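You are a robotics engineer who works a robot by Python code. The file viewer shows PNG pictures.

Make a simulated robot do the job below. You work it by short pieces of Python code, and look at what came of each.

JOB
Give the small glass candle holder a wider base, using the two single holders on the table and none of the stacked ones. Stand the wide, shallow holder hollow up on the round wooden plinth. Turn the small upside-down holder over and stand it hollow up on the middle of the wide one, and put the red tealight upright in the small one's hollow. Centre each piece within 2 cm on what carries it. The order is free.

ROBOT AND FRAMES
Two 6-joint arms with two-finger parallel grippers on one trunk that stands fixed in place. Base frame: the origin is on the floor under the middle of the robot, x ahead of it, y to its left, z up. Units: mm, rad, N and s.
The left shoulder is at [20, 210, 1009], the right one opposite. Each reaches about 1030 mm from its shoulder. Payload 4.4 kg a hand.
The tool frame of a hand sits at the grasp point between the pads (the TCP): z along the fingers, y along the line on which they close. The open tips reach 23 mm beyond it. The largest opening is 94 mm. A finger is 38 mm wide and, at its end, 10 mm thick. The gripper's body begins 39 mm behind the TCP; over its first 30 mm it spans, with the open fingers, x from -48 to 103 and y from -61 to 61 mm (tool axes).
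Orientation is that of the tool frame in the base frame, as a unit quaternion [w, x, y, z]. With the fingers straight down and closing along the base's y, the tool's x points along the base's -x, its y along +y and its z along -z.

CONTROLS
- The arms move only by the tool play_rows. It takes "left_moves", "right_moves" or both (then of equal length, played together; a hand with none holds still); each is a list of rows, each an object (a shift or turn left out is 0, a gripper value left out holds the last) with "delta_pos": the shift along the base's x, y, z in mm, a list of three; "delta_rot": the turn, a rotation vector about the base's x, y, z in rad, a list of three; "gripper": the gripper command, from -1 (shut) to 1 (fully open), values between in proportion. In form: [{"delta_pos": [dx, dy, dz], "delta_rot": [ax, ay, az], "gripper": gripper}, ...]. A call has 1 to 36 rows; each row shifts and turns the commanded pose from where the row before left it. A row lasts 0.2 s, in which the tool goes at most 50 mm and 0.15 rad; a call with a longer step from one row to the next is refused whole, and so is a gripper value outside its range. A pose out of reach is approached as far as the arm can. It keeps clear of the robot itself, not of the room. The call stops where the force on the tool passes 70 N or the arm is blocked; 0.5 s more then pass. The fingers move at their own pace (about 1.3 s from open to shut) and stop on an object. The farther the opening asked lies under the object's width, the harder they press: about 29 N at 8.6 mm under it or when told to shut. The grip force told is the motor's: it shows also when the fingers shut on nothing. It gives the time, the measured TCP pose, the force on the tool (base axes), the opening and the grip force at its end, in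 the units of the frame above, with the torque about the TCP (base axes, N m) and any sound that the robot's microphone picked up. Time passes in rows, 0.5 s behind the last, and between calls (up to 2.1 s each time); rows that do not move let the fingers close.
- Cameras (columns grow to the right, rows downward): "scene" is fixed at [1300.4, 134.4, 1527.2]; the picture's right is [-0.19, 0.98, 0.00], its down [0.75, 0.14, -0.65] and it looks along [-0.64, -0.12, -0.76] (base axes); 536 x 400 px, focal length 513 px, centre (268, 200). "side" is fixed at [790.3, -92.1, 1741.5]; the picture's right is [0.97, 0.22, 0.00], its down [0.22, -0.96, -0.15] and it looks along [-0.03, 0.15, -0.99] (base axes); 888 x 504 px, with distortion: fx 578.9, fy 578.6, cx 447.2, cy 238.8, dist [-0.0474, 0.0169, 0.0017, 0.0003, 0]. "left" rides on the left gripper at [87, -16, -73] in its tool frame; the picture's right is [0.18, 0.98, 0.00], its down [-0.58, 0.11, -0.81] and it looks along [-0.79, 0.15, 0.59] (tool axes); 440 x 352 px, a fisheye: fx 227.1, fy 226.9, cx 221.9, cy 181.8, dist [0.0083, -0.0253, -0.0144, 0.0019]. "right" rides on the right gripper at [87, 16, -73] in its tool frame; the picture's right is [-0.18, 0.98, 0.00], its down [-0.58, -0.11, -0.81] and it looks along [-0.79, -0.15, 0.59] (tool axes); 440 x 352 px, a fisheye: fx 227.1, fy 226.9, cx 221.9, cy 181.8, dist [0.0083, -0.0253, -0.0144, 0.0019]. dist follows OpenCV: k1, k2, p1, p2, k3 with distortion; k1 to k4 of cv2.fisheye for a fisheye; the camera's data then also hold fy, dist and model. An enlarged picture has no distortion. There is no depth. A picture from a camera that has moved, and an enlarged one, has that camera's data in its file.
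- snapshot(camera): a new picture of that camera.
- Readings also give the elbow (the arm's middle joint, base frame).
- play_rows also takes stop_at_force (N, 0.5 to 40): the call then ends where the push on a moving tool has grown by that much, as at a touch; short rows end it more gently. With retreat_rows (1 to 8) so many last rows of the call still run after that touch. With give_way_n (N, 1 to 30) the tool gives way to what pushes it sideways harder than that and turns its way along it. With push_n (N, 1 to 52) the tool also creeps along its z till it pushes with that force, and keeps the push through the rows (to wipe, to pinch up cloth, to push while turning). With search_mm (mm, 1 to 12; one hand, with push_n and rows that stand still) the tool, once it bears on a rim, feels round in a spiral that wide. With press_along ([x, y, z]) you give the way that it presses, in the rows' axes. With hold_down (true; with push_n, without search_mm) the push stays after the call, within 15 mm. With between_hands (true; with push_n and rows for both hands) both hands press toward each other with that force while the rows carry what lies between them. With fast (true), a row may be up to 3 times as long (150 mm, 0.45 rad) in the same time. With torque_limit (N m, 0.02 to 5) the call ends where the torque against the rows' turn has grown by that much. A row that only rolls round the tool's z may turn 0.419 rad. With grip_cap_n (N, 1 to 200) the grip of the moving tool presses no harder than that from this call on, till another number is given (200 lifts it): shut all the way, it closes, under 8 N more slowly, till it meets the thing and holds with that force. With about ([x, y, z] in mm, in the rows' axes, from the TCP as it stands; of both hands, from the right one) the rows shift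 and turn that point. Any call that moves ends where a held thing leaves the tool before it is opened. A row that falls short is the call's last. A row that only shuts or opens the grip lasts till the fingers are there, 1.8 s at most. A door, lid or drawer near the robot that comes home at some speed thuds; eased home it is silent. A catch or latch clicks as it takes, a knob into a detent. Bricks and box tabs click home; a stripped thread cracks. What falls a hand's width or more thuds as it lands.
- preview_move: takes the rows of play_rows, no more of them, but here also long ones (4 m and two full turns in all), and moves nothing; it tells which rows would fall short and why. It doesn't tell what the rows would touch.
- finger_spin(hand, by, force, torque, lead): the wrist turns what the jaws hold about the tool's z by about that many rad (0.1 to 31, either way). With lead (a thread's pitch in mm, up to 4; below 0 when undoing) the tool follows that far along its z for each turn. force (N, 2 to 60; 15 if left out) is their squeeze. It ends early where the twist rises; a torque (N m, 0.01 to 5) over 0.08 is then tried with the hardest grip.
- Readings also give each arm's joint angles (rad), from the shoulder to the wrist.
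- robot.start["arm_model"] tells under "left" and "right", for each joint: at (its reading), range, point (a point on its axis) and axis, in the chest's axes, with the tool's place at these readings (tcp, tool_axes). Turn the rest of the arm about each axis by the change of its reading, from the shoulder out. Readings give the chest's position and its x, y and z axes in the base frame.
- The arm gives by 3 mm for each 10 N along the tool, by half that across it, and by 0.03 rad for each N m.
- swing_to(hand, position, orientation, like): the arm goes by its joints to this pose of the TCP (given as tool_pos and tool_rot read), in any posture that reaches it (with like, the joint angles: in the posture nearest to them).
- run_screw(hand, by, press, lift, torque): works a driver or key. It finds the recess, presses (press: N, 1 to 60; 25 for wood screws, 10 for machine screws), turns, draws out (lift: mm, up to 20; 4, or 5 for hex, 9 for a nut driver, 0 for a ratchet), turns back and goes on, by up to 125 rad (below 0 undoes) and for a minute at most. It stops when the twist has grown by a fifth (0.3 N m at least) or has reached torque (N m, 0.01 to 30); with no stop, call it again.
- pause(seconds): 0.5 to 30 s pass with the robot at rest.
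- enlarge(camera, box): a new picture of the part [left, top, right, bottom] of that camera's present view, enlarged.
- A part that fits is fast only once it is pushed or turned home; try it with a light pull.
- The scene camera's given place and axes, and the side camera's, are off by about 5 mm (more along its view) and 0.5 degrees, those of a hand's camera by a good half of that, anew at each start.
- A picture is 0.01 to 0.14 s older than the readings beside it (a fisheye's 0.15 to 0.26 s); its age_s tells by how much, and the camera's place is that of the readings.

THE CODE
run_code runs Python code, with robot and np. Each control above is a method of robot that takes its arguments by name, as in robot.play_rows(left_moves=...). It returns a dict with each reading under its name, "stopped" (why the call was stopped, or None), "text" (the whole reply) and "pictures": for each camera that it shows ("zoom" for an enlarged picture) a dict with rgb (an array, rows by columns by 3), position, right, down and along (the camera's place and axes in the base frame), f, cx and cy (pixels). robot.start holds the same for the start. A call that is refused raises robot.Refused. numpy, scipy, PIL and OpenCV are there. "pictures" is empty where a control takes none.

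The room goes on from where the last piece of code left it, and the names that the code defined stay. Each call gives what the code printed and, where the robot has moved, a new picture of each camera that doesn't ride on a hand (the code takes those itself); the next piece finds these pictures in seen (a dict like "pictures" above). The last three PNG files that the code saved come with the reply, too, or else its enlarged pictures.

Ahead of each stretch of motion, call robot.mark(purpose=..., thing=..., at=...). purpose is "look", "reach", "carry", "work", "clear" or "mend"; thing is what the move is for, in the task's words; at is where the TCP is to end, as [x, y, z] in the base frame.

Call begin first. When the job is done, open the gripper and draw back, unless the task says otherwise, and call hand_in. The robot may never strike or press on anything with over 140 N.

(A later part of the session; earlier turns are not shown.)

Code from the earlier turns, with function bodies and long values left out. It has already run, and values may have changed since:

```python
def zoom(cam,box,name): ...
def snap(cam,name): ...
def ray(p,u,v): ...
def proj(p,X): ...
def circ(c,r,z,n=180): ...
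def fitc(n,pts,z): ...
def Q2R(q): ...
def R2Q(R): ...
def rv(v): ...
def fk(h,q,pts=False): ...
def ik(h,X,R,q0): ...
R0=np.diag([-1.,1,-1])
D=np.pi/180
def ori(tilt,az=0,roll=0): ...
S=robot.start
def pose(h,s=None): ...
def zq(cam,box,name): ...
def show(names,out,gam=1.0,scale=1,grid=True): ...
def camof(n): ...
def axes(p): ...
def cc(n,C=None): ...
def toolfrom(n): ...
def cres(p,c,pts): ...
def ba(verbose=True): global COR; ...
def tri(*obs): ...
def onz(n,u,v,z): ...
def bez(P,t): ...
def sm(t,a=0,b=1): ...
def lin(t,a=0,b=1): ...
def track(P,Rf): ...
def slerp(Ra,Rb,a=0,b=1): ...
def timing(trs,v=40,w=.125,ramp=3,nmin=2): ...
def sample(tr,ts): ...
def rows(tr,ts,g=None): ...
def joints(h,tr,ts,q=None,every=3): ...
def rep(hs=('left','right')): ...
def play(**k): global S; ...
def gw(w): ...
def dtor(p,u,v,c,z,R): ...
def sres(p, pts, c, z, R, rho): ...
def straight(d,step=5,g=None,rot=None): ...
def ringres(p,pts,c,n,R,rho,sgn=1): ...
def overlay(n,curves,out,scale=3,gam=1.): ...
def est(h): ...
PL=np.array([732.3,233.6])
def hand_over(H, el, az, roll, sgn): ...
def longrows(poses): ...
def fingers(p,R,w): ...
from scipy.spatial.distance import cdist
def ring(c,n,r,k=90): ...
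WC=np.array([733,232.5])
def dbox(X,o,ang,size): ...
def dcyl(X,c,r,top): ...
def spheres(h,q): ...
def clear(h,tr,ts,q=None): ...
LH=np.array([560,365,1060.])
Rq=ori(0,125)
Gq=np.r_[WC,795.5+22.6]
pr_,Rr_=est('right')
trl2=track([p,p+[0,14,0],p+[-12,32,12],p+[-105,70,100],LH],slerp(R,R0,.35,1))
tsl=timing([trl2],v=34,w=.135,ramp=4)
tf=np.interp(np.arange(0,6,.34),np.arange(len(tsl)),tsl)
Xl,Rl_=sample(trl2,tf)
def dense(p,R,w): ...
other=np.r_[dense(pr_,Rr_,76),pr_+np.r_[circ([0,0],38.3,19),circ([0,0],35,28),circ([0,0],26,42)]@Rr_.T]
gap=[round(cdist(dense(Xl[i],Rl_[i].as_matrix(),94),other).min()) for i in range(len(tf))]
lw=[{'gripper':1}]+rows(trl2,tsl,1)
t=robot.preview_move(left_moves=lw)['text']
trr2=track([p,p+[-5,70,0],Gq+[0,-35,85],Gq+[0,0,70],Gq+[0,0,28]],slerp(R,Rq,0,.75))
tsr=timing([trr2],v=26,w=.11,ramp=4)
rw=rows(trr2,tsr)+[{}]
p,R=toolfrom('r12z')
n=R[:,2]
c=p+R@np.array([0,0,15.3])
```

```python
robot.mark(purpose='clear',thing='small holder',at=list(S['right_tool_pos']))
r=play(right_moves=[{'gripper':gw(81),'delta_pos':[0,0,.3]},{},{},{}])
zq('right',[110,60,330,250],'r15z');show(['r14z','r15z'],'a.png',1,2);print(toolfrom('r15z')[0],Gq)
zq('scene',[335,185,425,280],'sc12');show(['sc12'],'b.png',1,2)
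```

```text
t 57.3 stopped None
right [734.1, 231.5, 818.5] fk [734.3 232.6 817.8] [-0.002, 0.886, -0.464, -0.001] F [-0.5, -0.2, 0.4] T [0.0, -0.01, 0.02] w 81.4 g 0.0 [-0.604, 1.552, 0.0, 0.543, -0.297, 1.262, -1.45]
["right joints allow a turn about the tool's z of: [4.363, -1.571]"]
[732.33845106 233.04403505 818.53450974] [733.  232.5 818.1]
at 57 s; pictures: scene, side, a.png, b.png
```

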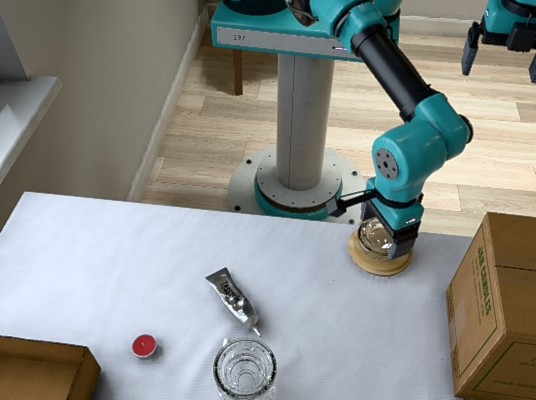

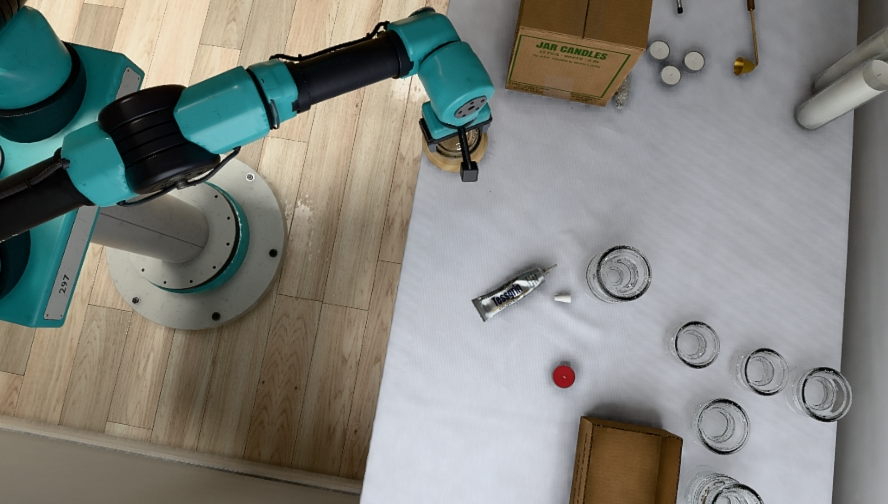

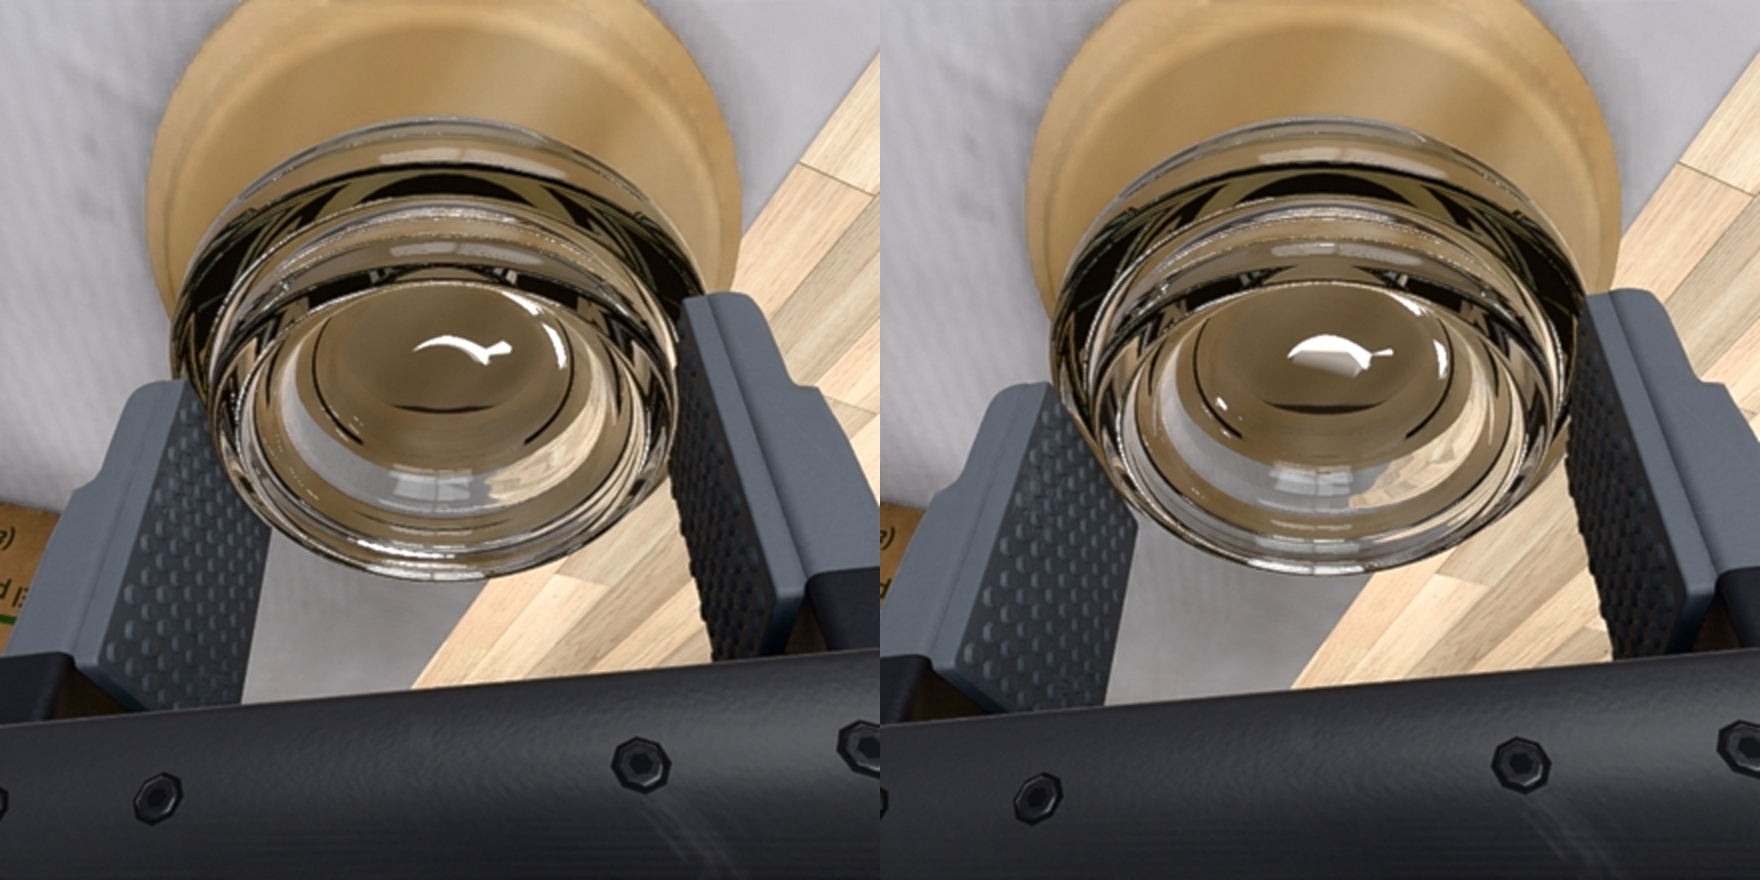

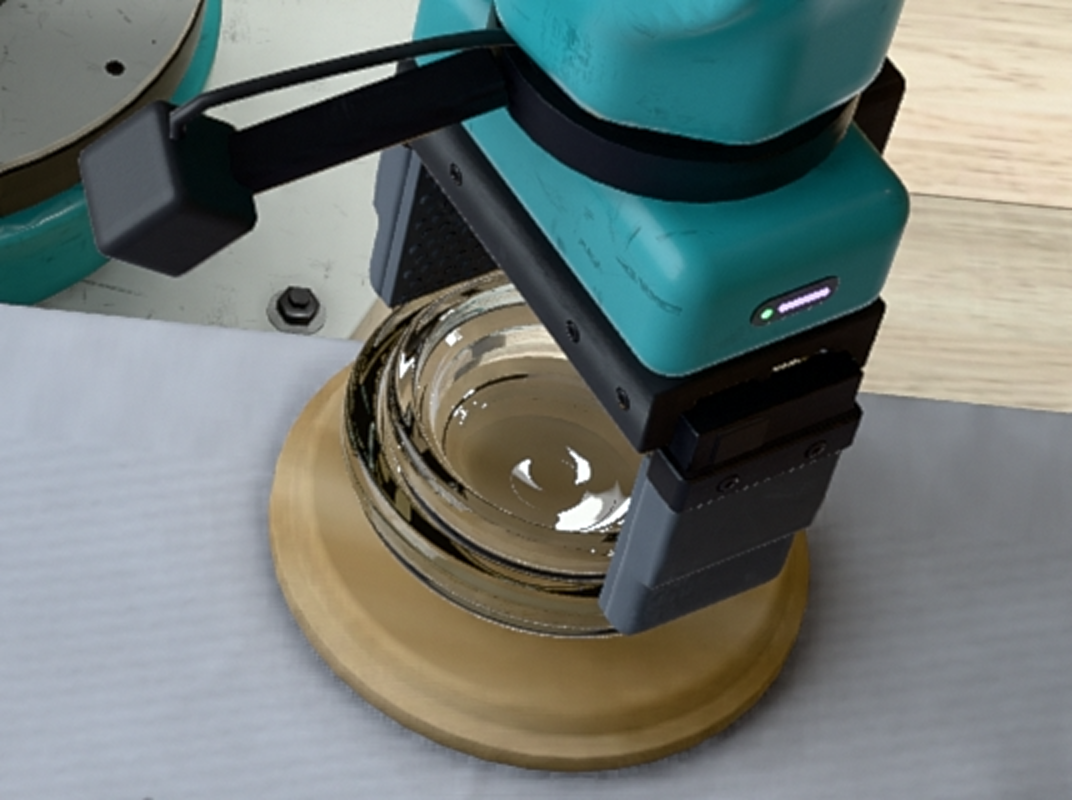

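```python
print(fitc('si_tea',[(354,256),(548,256),(450,156),(451,355)],765.5),tri(('si_tea',451,256),('sc_tea',262,190),('r2z',596/2,532/2),('r5z',545/2,535/2)))
TEA=np.array([996.6,-123.8,765.]);CORN=np.array([-18.6,0,22.6]);SC=np.array([733,232.])
p,R=est('right')
def azrot(t0,a0,a1,a=.1,b=.9): return lambda t:ori(t0,a0+(a1-a0)*sm(t,a,b),180)
for th,az,az2 in ((51,0,20),(51,-8,10),(52,-15,5),(50,5,15),(56,25,60),(53,18,55)):
    Rt=ori(th,az,180);Gt=TEA-[0,0,6]-Rt@CORN;pre=Gt+[-12,0,26]
    print('---',th,az,az2)
    t1=track([p,p+[0,0,30],p+[5,-20,70],pre+[-120,110,75],pre+[-25,0,45],pre],slerp(R,Rt,.15,.9));ts1=timing([t1],v=38)
    q=clear('right',t1,ts1);q,e=ik('right',Gt,Rt,q);print(' grasp',q.round(2),round(e,1))
    Ru=ori(th,az2,180);Gu=np.r_[SC,802.5-8]-Ru@CORN
    t2=track([Gt,Gt+[-8,0,45],Gt+[-100,90,100],Gu+[30,-80,65],Gu+[0,0,55],Gu+[0,0,0]],azrot(th,az,az2));ts2=timing([t2],v=32)
    q=clear('right',t2,ts2,q);print(' place',q.round(2))
```

```text
(array([ 997.1, -123.9,   19.1]), np.float64(0.01)) (array([ 996.9, -123.9,  765.5]), [0.2, 0.6, 0.1, 0.5])
--- 51 0 20
right {'jarbox': (54, 0), 'openbox': (51, 17), 'stack': (77, 17), 'wide': (31, 0), 'tube': (61, 17), 'table': (48, 17)} ik err 0.0 
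  qmin [-0.61  1.14  0.    0.56 -2.03  0.26 -1.65] qmax [-0.05  1.54  0.    1.34 -0.29  1.28 -1.29] max step [0.07 0.07 0.   0.14 0.22 0.1  0.14]
 grasp [-0.06  1.48  0.    0.73 -1.5   0.26 -1.88] 0.0
right {'jarbox': (114, 18), 'openbox': (39, 0), 'stack': (71, 0), 'wide': (16, 19), 'tube': (46, 0), 'table': (22, 0)} ik err 0.0 
  qmin [-0.46  1.1   0.    0.73 -2.49  0.26 -1.88] qmax [-0.06  1.48  0.    1.58 -1.5   0.5  -0.76] max step [0.04 0.07 0.   0.13 0.17 0.02 0.19]
 place [-0.45  1.25  0.    1.52 -2.49  0.5  -0.76]
--- 51 -8 10
right {'jarbox': (54, 0), 'openbox': (59, 17), 'stack': (70, 17), 'wide': (31, 0), 'tube': (49, 17), 'table': (48, 17)} ik err 0.0 
  qmin [-0.61  1.17  0.    0.56 -1.91  0.39 -1.59] qmax [-0.08  1.54  0.    1.3  -0.29  1.28 -1.28] max step [0.06 0.07 0.   0.13 0.2  0.1  0.12]
 grasp [-0.08  1.52  0.    0.67 -1.51  0.39 -1.78] 0.0
right {'jarbox': (104, 18), 'openbox': (47, 0), 'stack': (63, 3), 'wide': (16, 19), 'tube': (31, 0), 'table': (22, 0)} ik err 0.0 
  qmin [-0.51  1.11  0.    0.67 -2.26  0.39 -1.78] qmax [-0.08  1.52  0.    1.58 -1.51  0.62 -0.81] max step [0.04 0.08 0.   0.14 0.13 0.02 0.15]
 place [-0.5   1.26  0.    1.52 -2.26  0.62 -0.81]
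--- 52 -15 5
right {'jarbox': (54, 0), 'openbox': (65, 16), 'stack': (64, 16), 'wide': (31, 0), 'tube': (39, 16), 'table': (47, 16)} ik err 0.0 
  qmin [-0.61  1.19  0.    0.56 -1.86  0.5  -1.51] qmax [-0.1   1.54  0.    1.27 -0.29  1.28 -1.24] max step [0.06 0.07 0.   0.14 0.2  0.1  0.1 ]
 grasp [-0.1   1.56  0.    0.6  -1.52  0.5  -1.7 ] 0.0
right {'jarbox': (99, 18), 'openbox': (54, 0), 'stack': (57, 3), 'wide': (15, 19), 'tube': (20, 0), 'table': (21, 0)} ik err 0.0 
  qmin [-0.54  1.13  0.    0.6  -2.18  0.5  -1.7 ] qmax [-0.1   1.56  0.    1.57 -1.52  0.69 -0.8 ] max step [0.04 0.08 0.   0.15 0.1  0.02 0.13]
 place [-0.53  1.28  0.    1.51 -2.18  0.69 -0.8 ]
--- 50 5 15
right {'jarbox': (54, 0), 'openbox': (46, 18), 'stack': (82, 18), 'wide': (31, 0), 'tube': (72, 18), 'table': (49, 18)} ik err 0.0 
  qmin [-0.61  1.14  0.    0.56 -2.    0.2  -1.89] qmax [-0.05  1.54  0.    1.34 -0.29  1.28 -1.36] max step [0.07 0.07 0.   0.13 0.21 0.1  0.2 ]
 grasp [-0.07  1.49  0.    0.67 -1.13  0.24 -2.3 ] 0.0
right {'jarbox': (108, 18), 'openbox': (34, 0), 'stack': (75, 0), 'wide': (16, 19), 'tube': (61, 0), 'table': (23, 0)} ik err 0.0 
  qmin [-0.49  1.1   0.    0.67 -2.34  0.21 -2.3 ] qmax [-0.07  1.49  0.    1.58 -1.13  0.54 -0.82] max step [0.04 0.08 0.   0.14 0.29 0.03 0.3 ]
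 place [-0.48  1.25  0.    1.52 -2.34  0.54 -0.82]
--- 56 25 60
right {'jarbox': (54, 0), 'openbox': (31, 20), 'stack': (107, 20), 'wide': (31, 0), 'tube': (70, 20), 'table': (42, 20)} ik err 17.1 
  qmin [-0.61  1.09  0.    0.56 -2.86 -0.16 -2.8 ] qmax [ 0.03  1.54  0.    1.44 -0.29  1.28 -0.66] max step [0.08 0.07 0.   0.15 1.96 0.13 1.96]
 grasp [ 0.08  1.49  0.    0.64 -2.22 -0.25 -1.5 ] 0.0
right {'jarbox': (128, 18), 'openbox': (19, 0), 'stack': (100, 0), 'wide': (13, 19), 'tube': (64, 0), 'table': (16, 0)} ik err 0.0 
  qmin [-0.46  1.08  0.    0.64 -2.22 -0.35 -2.99] qmax [ 0.08  1.49  0.    1.56 -0.66 -0.11 -1.5 ] max step [0.06 0.08 0.   0.15 0.49 0.05 0.46]
 place [-0.46  1.23  0.    1.51 -0.81 -0.35 -2.96]
--- 53 18 55
right {'jarbox': (54, 0), 'openbox': (36, 19), 'stack': (97, 19), 'wide': (31, 0), 'tube': (70, 19), 'table': (45, 19)} ik err 5.0 
  qmin [-0.61  1.11  0.    0.56 -2.77 -0.08 -1.85] qmax [ 0.04  1.54  0.    1.4  -0.29  1.28 -0.84] max step [0.08 0.07 0.   0.16 0.39 0.11 0.39]
 grasp [ 0.03  1.44  0.    0.79 -1.86 -0.05 -1.76] 6.6
right {'jarbox': (120, 19), 'openbox': (28, 0), 'stack': (91, 3), 'wide': (15, 19), 'tube': (61, 0), 'table': (18, 0)} ik err 37.4 
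  qmin [-0.5   1.09  0.    0.79 -2.86 -0.26 -3.  ] qmax [ 0.03  1.44  0.    1.54 -0.65  0.01 -0.78] max step [0.16 0.06 0.   0.13 2.21 0.18 2.13]
 place [-0.49  1.23  0.    1.49 -0.67 -0.26 -3.  ]
at 57 s; pictures: none, as the robot has not moved
```

```python
th,az,az2=51,-5,15
Rt=ori(th,az,180);Gt=TEA-[0,0,6.5]-Rt@CORN;pre=Gt+[-10,1,22]
p,R=est('right')
t1=track([p,p+[0,0,30],p+[5,-20,70],pre+[-120,110,75],pre+[-25,0,45],pre],slerp(R,Rt,.15,.9));ts1=timing([t1],v=36)
clear('right',t1,ts1)
rw=rows(t1,ts1,lambda t:gw(81) if t<.35 else gw(58))+[{}]
t=robot.preview_move(right_moves=rw+[{'delta_pos':(Gt-pre).tolist()}])['text'];print(len(rw),t);assert 'every row' in t
robot.mark(purpose='reach',thing='red tealight',at=Gt.tolist())
r=play(right_moves=rw)
zq('right',[140,60,300,220],'r16z');overlay('r16z',[circ(TEA,19.1,765,60),circ(TEA,19.1,750,60)],'a.png',2);print(toolfrom('r16z')[0],pre)
zq('side',[415,95,495,175],'si13');overlay('si13',[circ(WC,45.5,792.5,90),circ(SC,38.3,799,90),circ(SC,32.5,799,90)],'b.png',2)
zq('scene',[340,200,420,280],'sc13');overlay('sc13',[circ(WC,45.5,792.5,90),circ(SC,38.3,799,90),circ(SC,32.5,799,90),circ(SC,19,782,60)],'c.png',3)
```

```text
right {'jarbox': (54, 0), 'openbox': (54, 17), 'stack': (71, 17), 'wide': (31, 0), 'tube': (49, 17), 'table': (43, 17)} ik err 0.0 
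  qmin [-0.61  1.17  0.    0.56 -1.95  0.34 -1.63] qmax [-0.07  1.54  0.    1.3  -0.29  1.28 -1.29] max step [0.06 0.07 0.   0.14 0.2  0.1  0.13]
18 every row is in reach
t 61.3 stopped None
right [979.6, -121.7, 811.6] fk [ 980.9 -121.9  809.3] [0.021, 0.902, -0.039, 0.429] F [-0.8, 0.3, 0.3] T [0.0, -0.01, -0.02] w 57.5 g 0.0 [-0.068, 1.415, 0.0, 0.843, -1.688, 0.344, -1.632]
["right joints allow a turn about the tool's z of: [4.538, -1.396]"]
[ 980.03645749 -122.67417087  808.89022735] [ 980.76415253 -122.2894295   809.17755572]
at 61 s; pictures: scene, side, a.png, b.png, c.png
```

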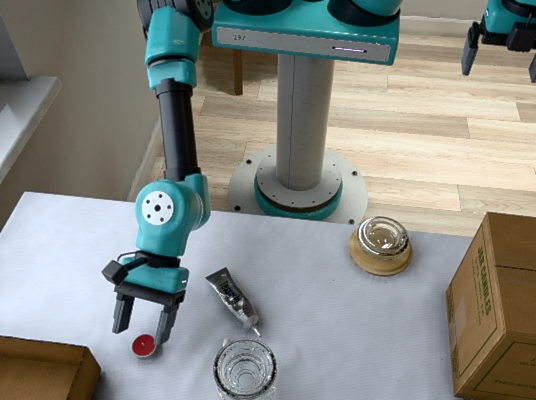

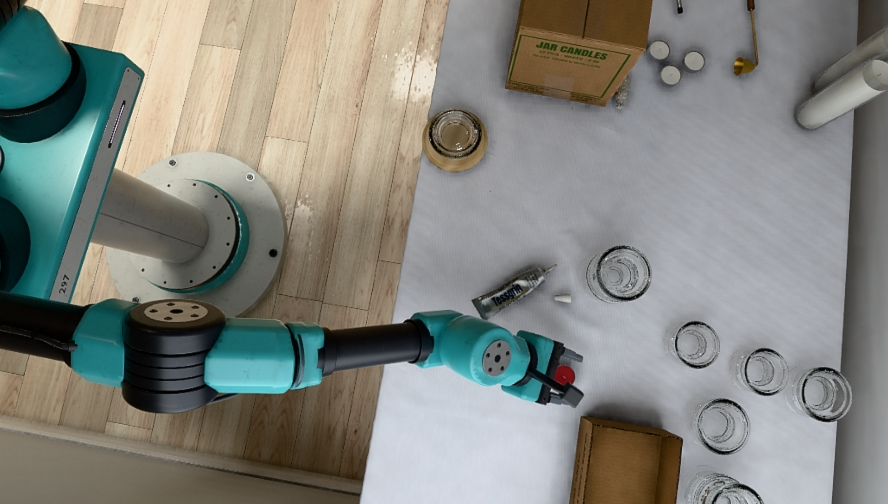

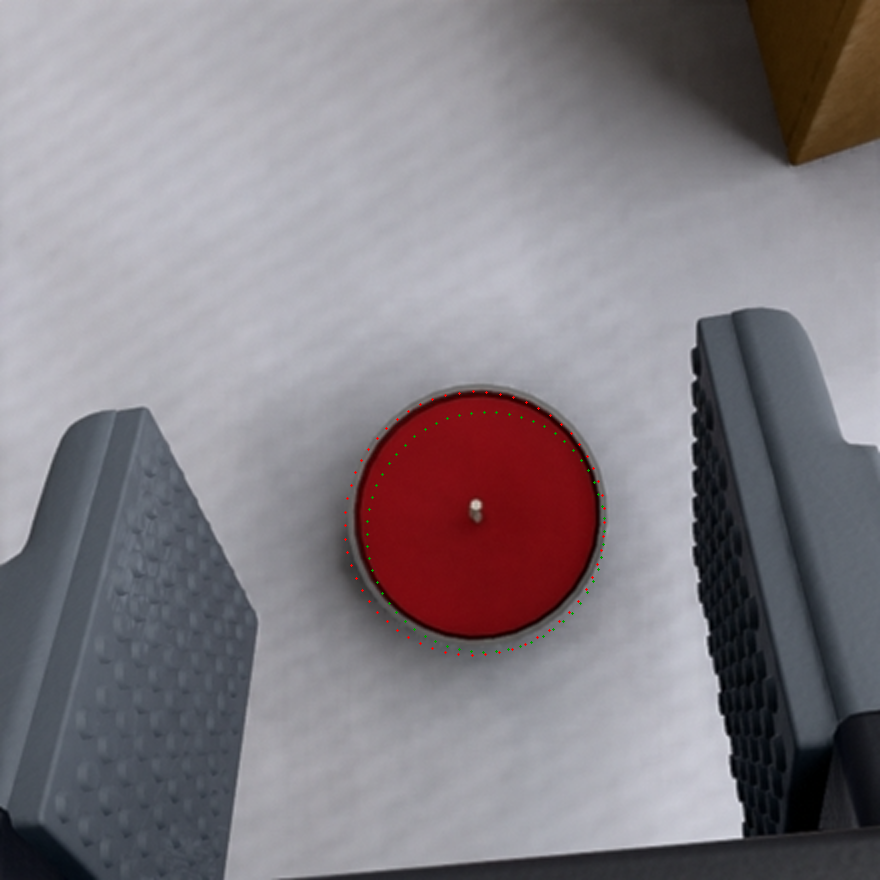

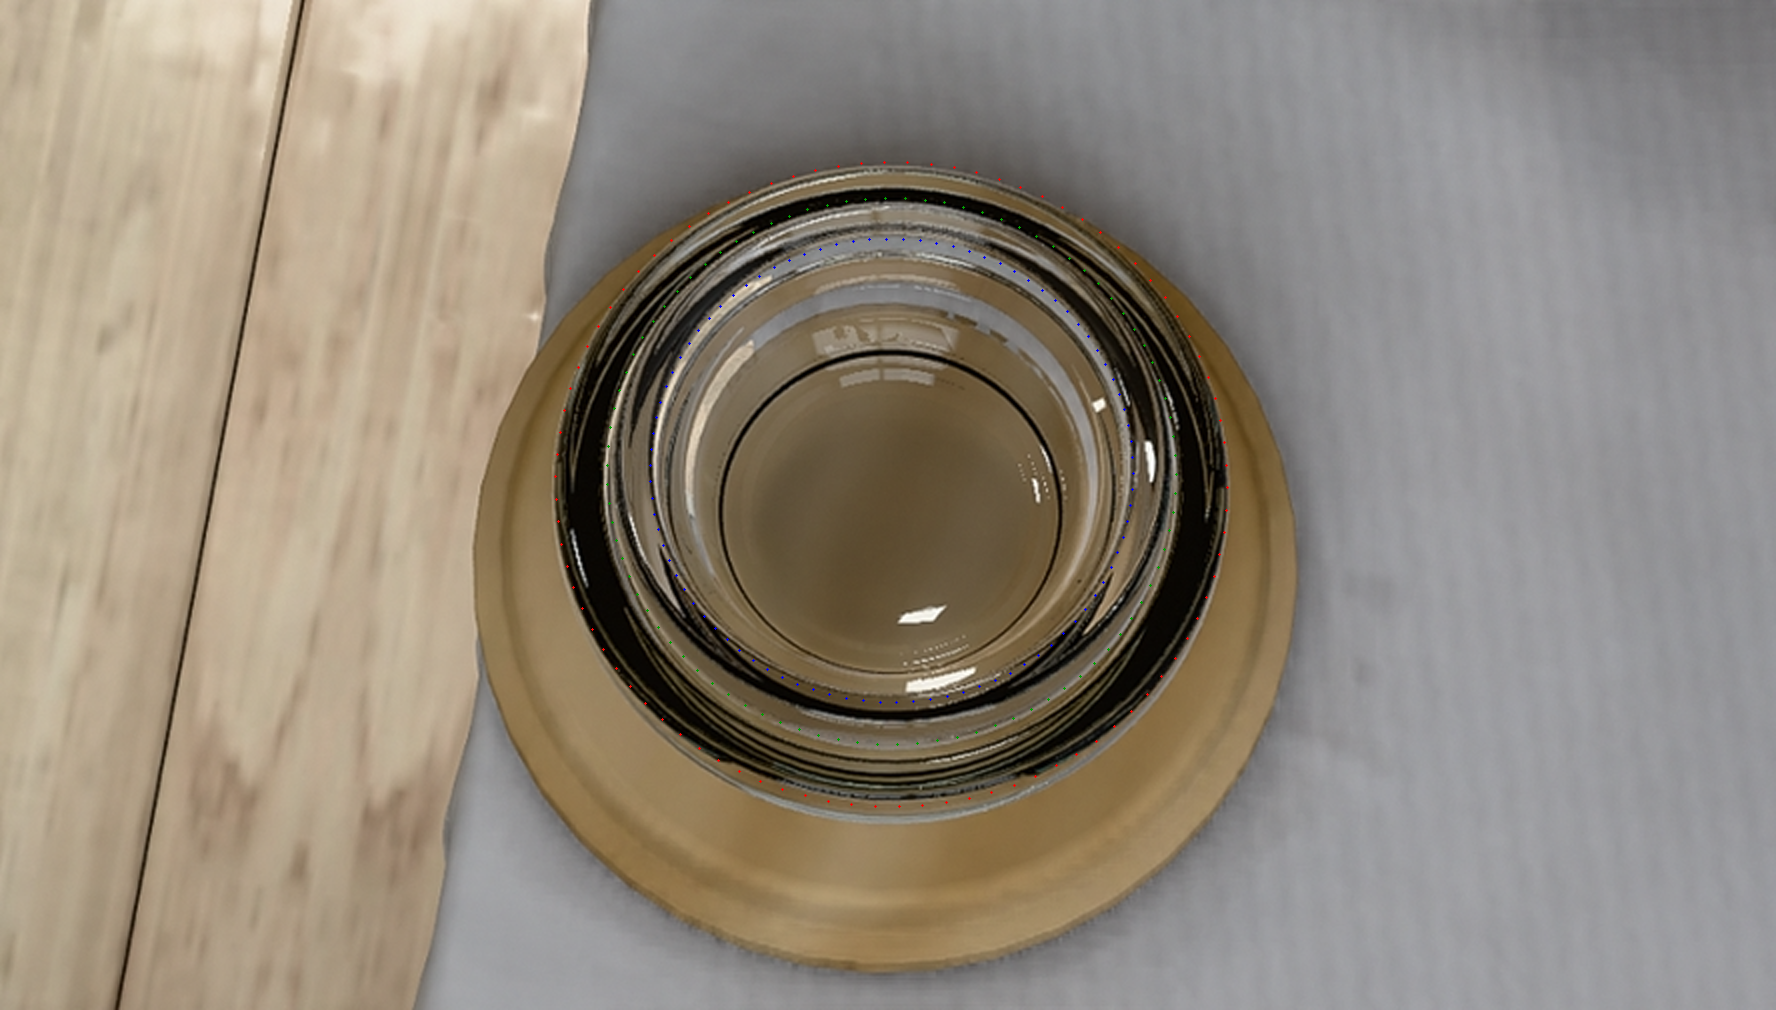

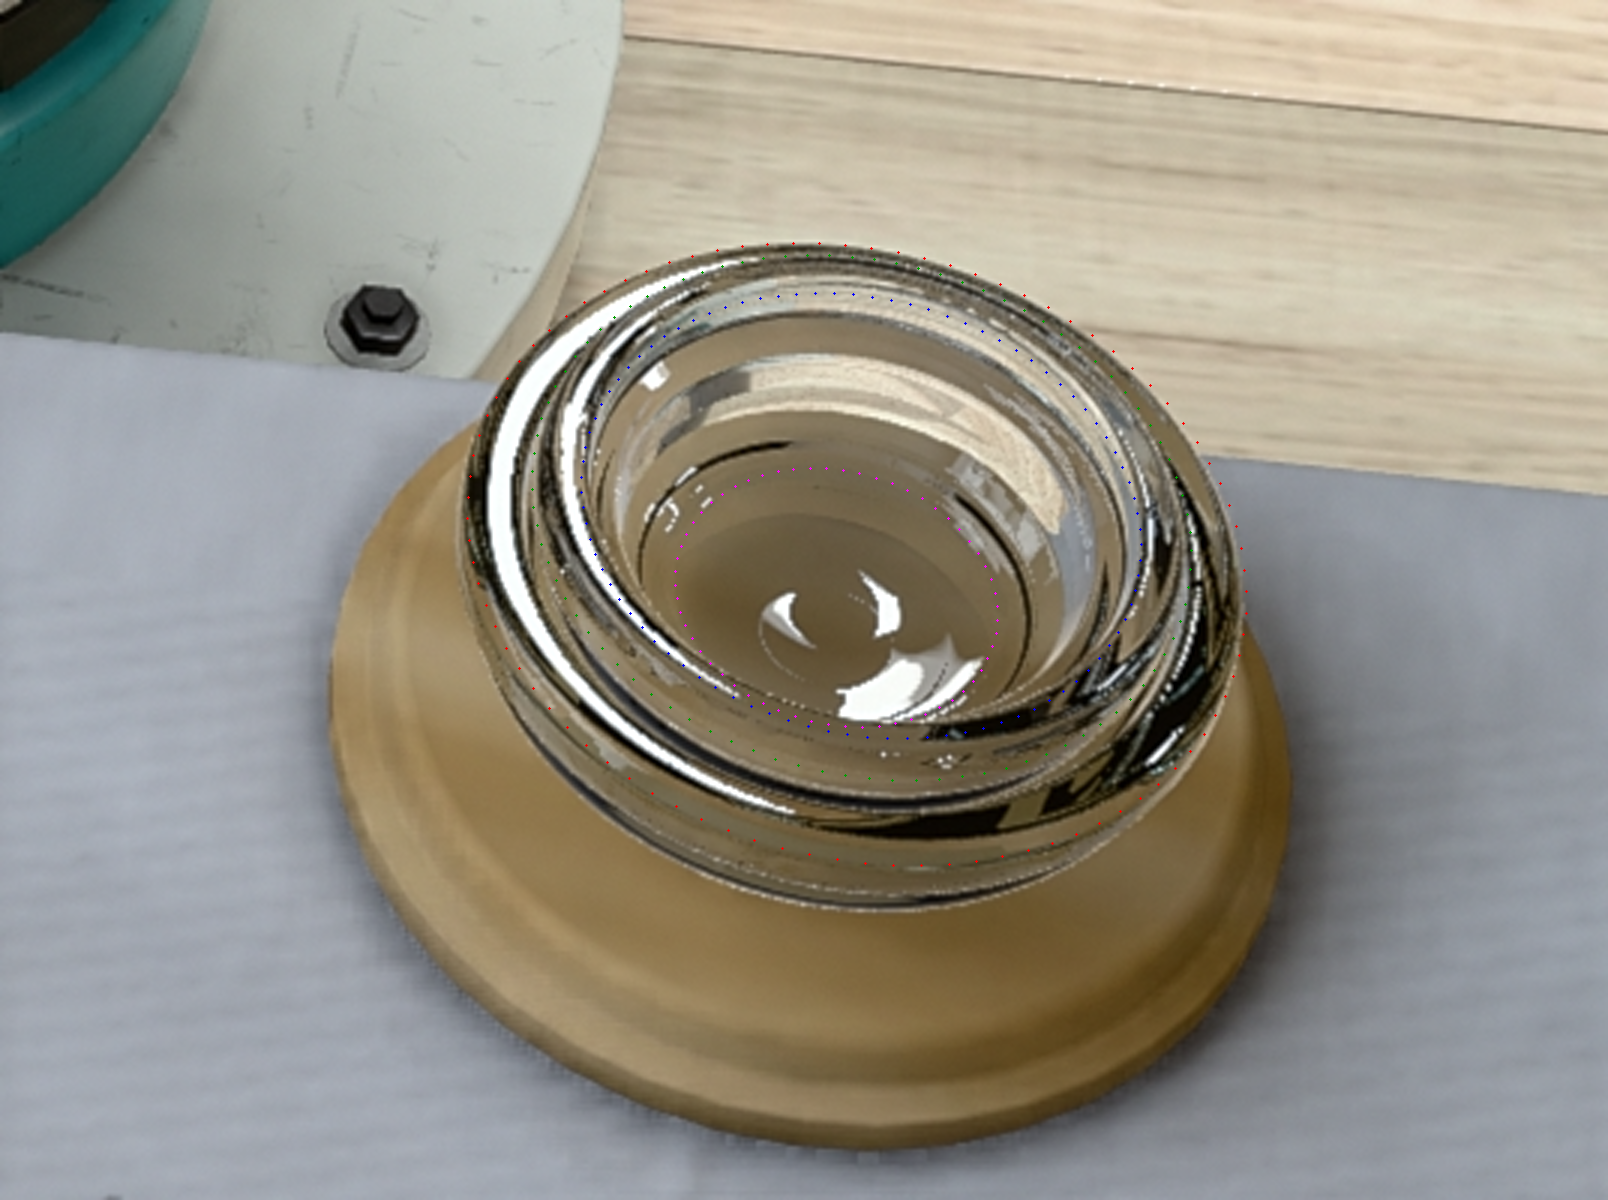

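```python
f=fitc('r16z',(np.array([(349,517),(607,513),(478,384),(477,645)])-.5)/2,765);print(f)
p,R=toolfrom('r16z');tg=np.r_[f[0][:2],765-7]-R@CORN;d=tg-p;d[2]-=.6;print(d)
r=play(right_moves=[{'delta_pos':(d*k).tolist(),'gripper':gw(52)} for k in (.15,.3,.3,.18,.07)]+[{}]);assert not r['stopped']
zq('right',[140,80,300,240],'r17z');print(toolfrom('r17z')[0],tg)
zq('scene',[115,312,175,372],'sc14')
r=play(right_moves=[{'gripper':gw(32)}]*3)
zq('right',[140,80,300,240],'r18z');print(toolfrom('r18z')[0],tg)
zq('scene',[115,312,175,372],'sc15');show(['r17z','r18z'],'a.png',1,2);show(['sc14','sc15'],'b.png',1,2)
```

```text
(array([ 997.7, -124.6,   18.9]), np.float64(0.02))
[ 11.85267432  -1.28535586 -22.81109772]
t 62.6 stopped None
right [992.8, -121.9, 786.5] fk [ 993.4 -122.3  786.8] [0.021, 0.902, -0.039, 0.429] F [0.2, 0.0, 0.0] T [-0.05, 0.01, 0.0] w 51.6 g 0.0 [-0.077, 1.524, 0.0, 0.651, -1.454, 0.351, -1.874]
["right joints allow a turn about the tool's z of: [4.887, -1.047]"]
[ 991.10279823 -122.96977182  785.80952876] [ 991.88913181 -123.95952673  786.67912963]
t 63.8 stopped None
right [992.9, -122.0, 786.7] fk [ 993.  -121.9  786. ] [0.021, 0.902, -0.039, 0.429] F [0.1, 0.3, -0.1] T [0.03, -0.01, 0.01] w 36.3 g 13.9 [-0.077, 1.524, 0.0, 0.653, -1.456, 0.351, -1.873]
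["right joints allow a turn about the tool's z of: [4.887, -1.047]"]
[ 991.15997818 -122.90608989  786.00077291] [ 991.88913181 -123.95952673  786.67912963]
at 64 s; pictures: scene, side, a.png
```

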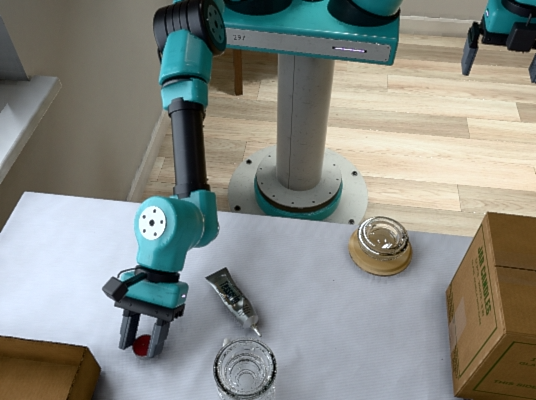

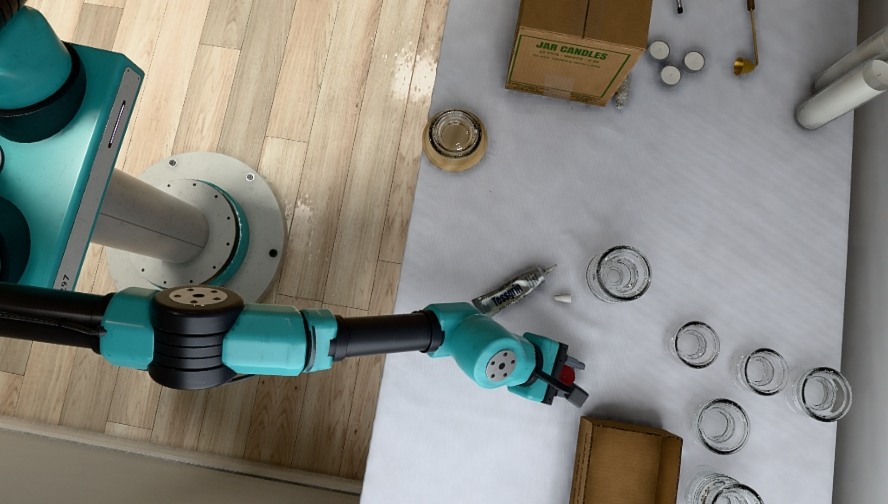

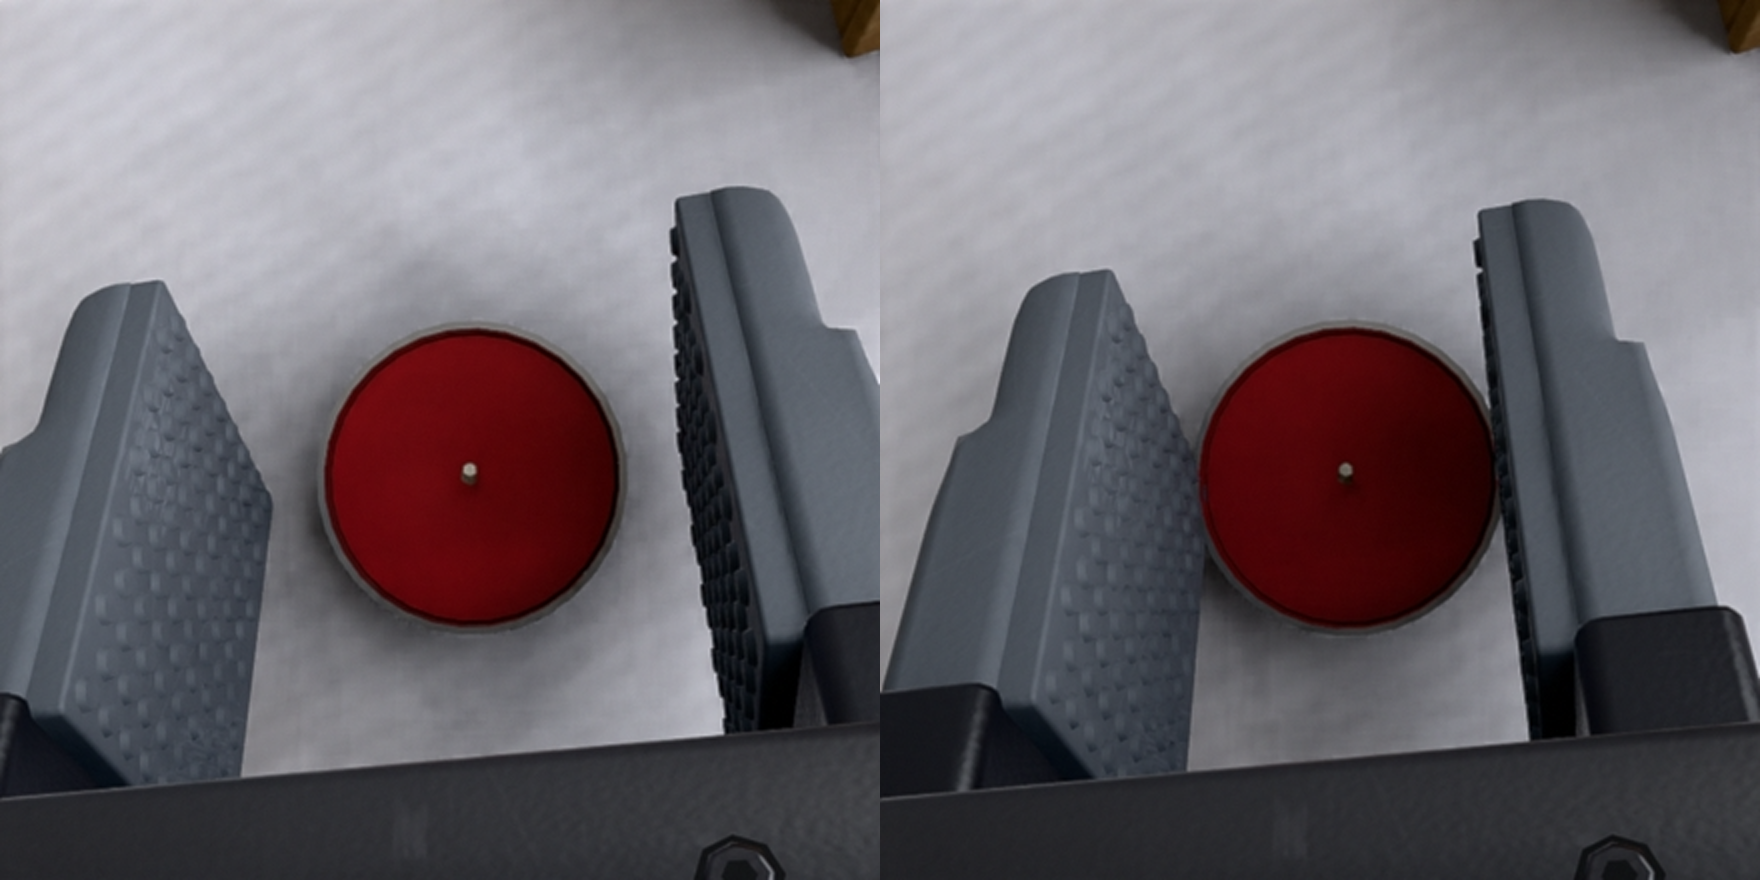

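```python
p,R=est('right');SC=np.array([733.1,231.8])
Ru=ori(th,az2,180);Gu=np.r_[SC,802.5-9]-Ru@CORN
t2=track([p,p+[-5,0,35],p+[-100,90,85],Gu+[30,-85,60],Gu+[0,0,50],Gu+[0,0,21]],lambda t:rv([0,0,(az2-az)*D*sm(t,.1,.9)])@R);ts2=timing([t2],v=30,ramp=5)
clear('right',t2,ts2)
rw=rows(t2,ts2)+[{}];t=robot.preview_move(right_moves=rw+[{'delta_pos':[0,0,-27]}])['text'];print(len(rw),t);assert 'every row' in t
robot.mark(purpose='carry',thing='red tealight',at=Gu.tolist())
r=play(right_moves=rw)
zq('right',[140,80,300,240],'r19z');overlay('r19z',[circ(SC,45.5,792.5,90),circ(SC,38.3,799,90),circ(SC,32.2,799,90)],'a.png',3);print(toolfrom('r19z')[0],Gu)
zq('scene',[340,190,420,270],'sc16');overlay('sc16',[circ(SC,19.1,802.5-9+21+7.3,60),circ(SC,19.1,802.5-9+21-7.7,60)],'b.png',3)
```

```text
right {'jarbox': (109, 20), 'openbox': (43, 0), 'stack': (62, 4), 'wide': (33, 21), 'tube': (36, 0), 'table': (21, 0)} ik err 0.0 
  qmin [-0.49  1.12  0.    0.66 -2.33  0.35 -1.87] qmax [-0.08  1.52  0.    1.58 -1.46  0.55 -0.83] max step [0.04 0.06 0.   0.11 0.13 0.02 0.14]
22 every row is in reach
t 68.5 stopped None
right [728.1, 230.2, 842.5] fk [729.3 229.2 844. ] [-0.055, 0.895, 0.118, 0.428] F [0.0, 0.1, -0.5] T [-0.02, 0.0, 0.05] w 36.3 g 14.1 [-0.489, 1.223, 0.0, 1.538, -2.332, 0.552, -0.824]
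["right joints allow a turn about the tool's z of: [3.84, -2.094]"]
[726.635213   229.03821547 843.51005995] [727.44147181 230.28380194 822.17755572]
at 69 s; pictures: scene, side, a.png, b.png
```

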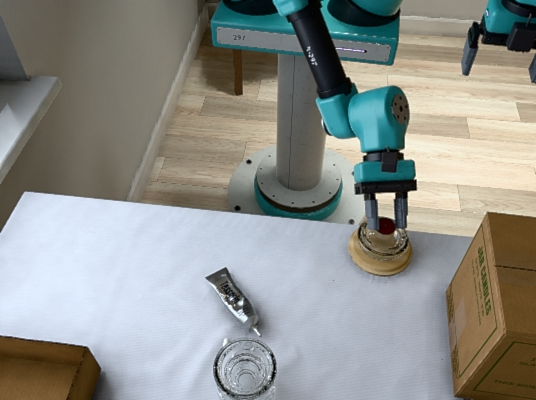

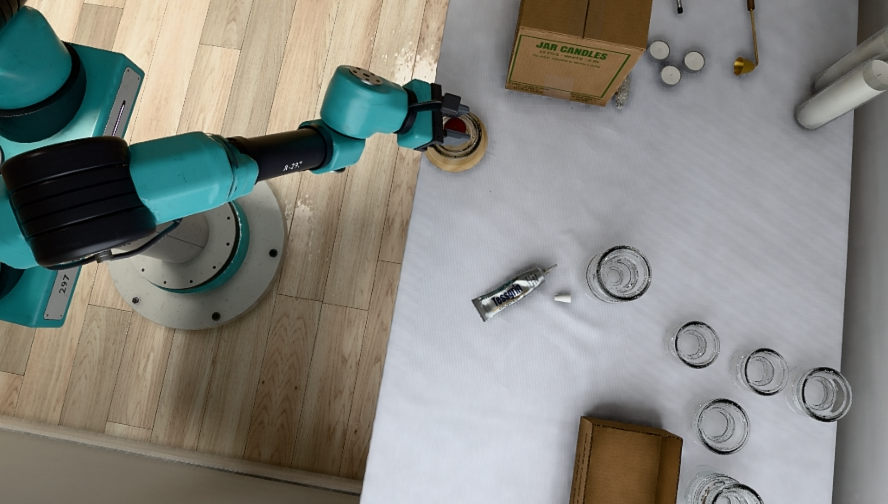

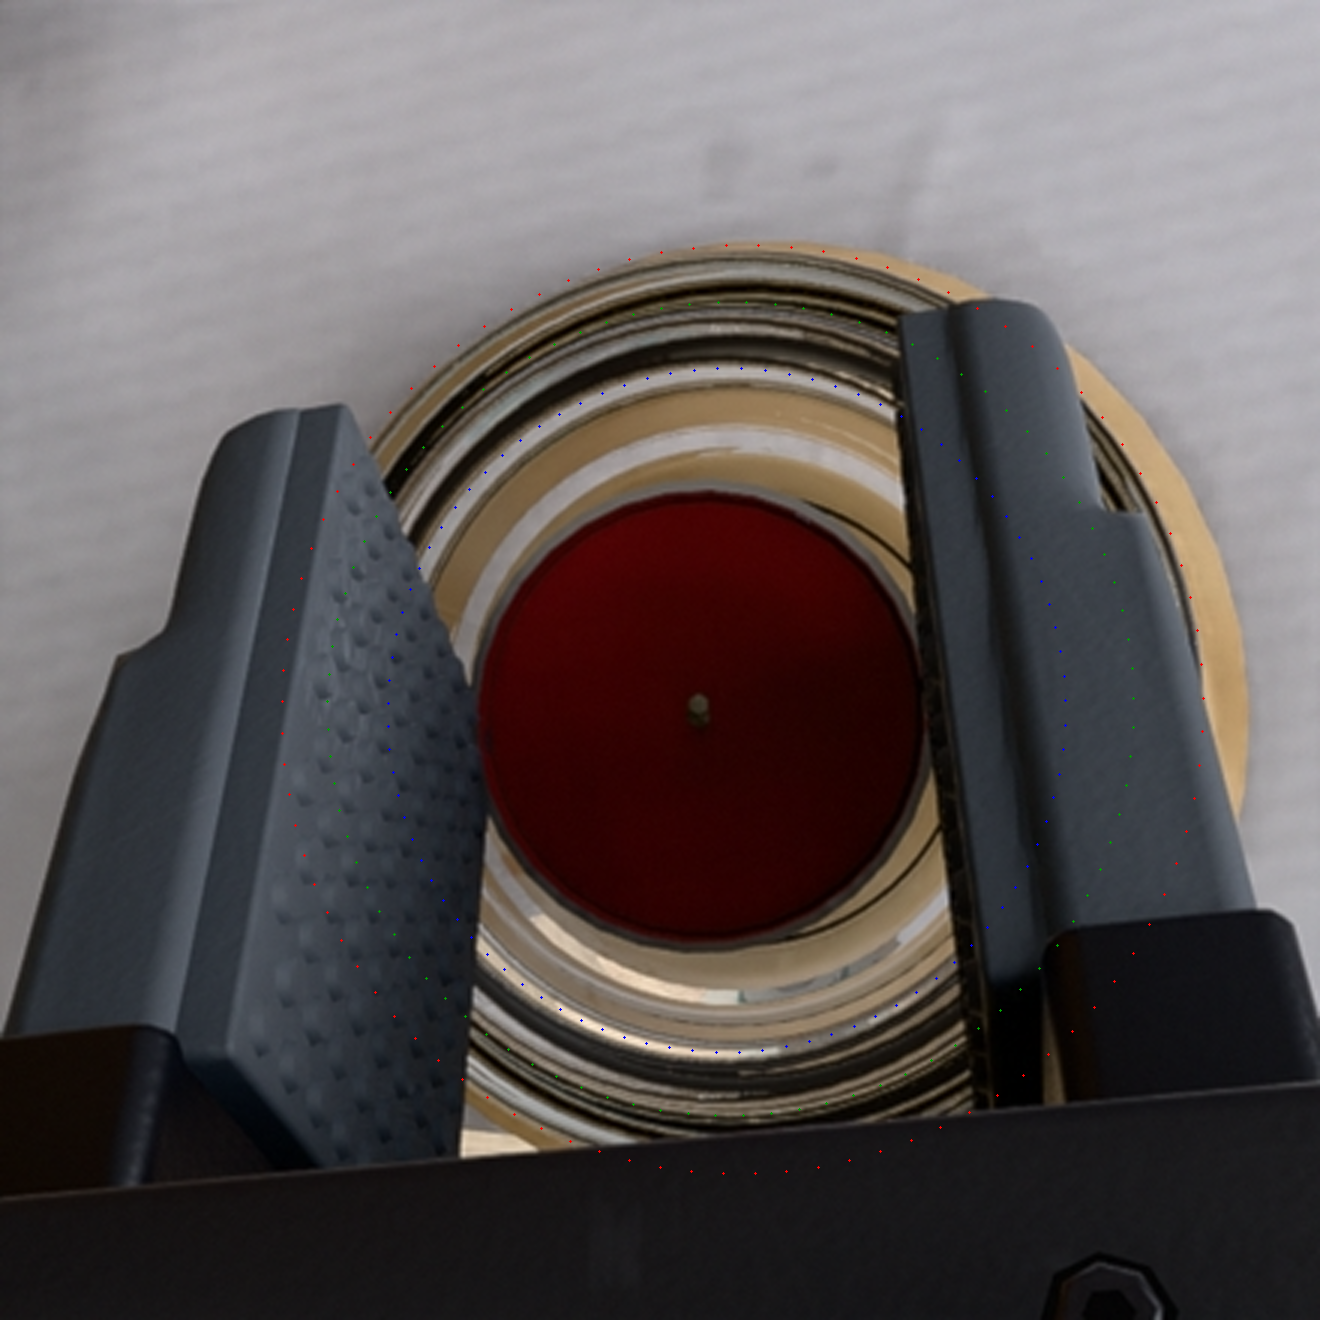

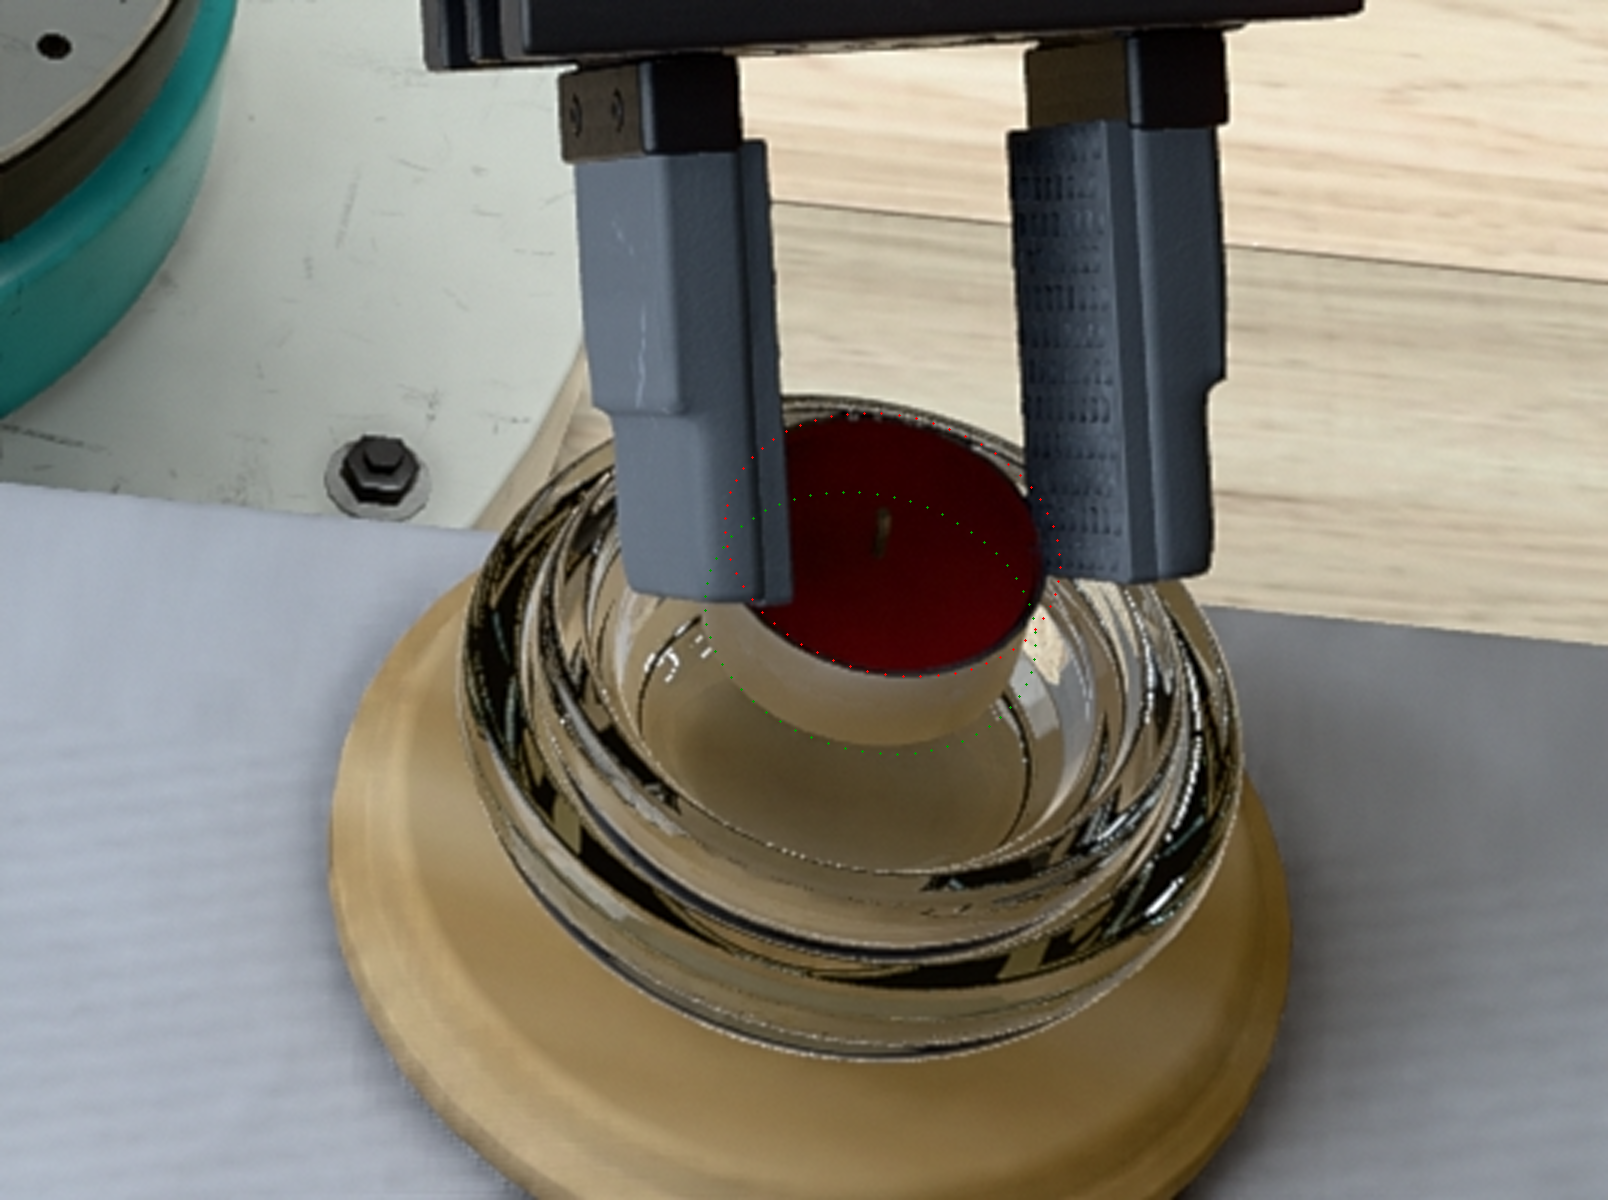

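```python
r=play(right_moves=straight([-.2,.9,-16],4)+straight([0,0,-6],1.2),stop_at_force=2.5)
zq('right',[130,70,320,240],'r20z');show(['r20z'],'a.png',.8,2);print(toolfrom('r20z')[0],Gu)
zq('scene',[340,190,420,270],'sc17');show(['sc17'],'b.png',.9,3)
zq('side',[415,95,495,175],'si17');show(['si17'],'c.png',.9,2)
```

```text
t 71.1 stopped stopped in row 10 (right hand): the force on the tool changed by as much as was asked; the commanded pose now lies on the row's line, as far along as the tool got
right [727.8, 230.3, 823.3] fk [728.5 230.8 824. ] [-0.055, 0.895, 0.118, 0.428] F [0.1, -0.5, -0.3] T [0.02, 0.02, 0.03] w 36.1 g 13.4 [-0.48, 1.255, 0.0, 1.524, -2.363, 0.56, -0.796]
["right joints allow a turn about the tool's z of: [3.665, -2.094]", "stopped in row 10 (right hand): the force on the tool changed by as much as was asked; the commanded pose now lies on the row's line, as far along as the tool got"]
[727.19056202 229.92059348 822.9937898 ] [727.44147181 230.28380194 822.17755572]
at 71 s; pictures: scene, side, a.png, b.png, c.png
```

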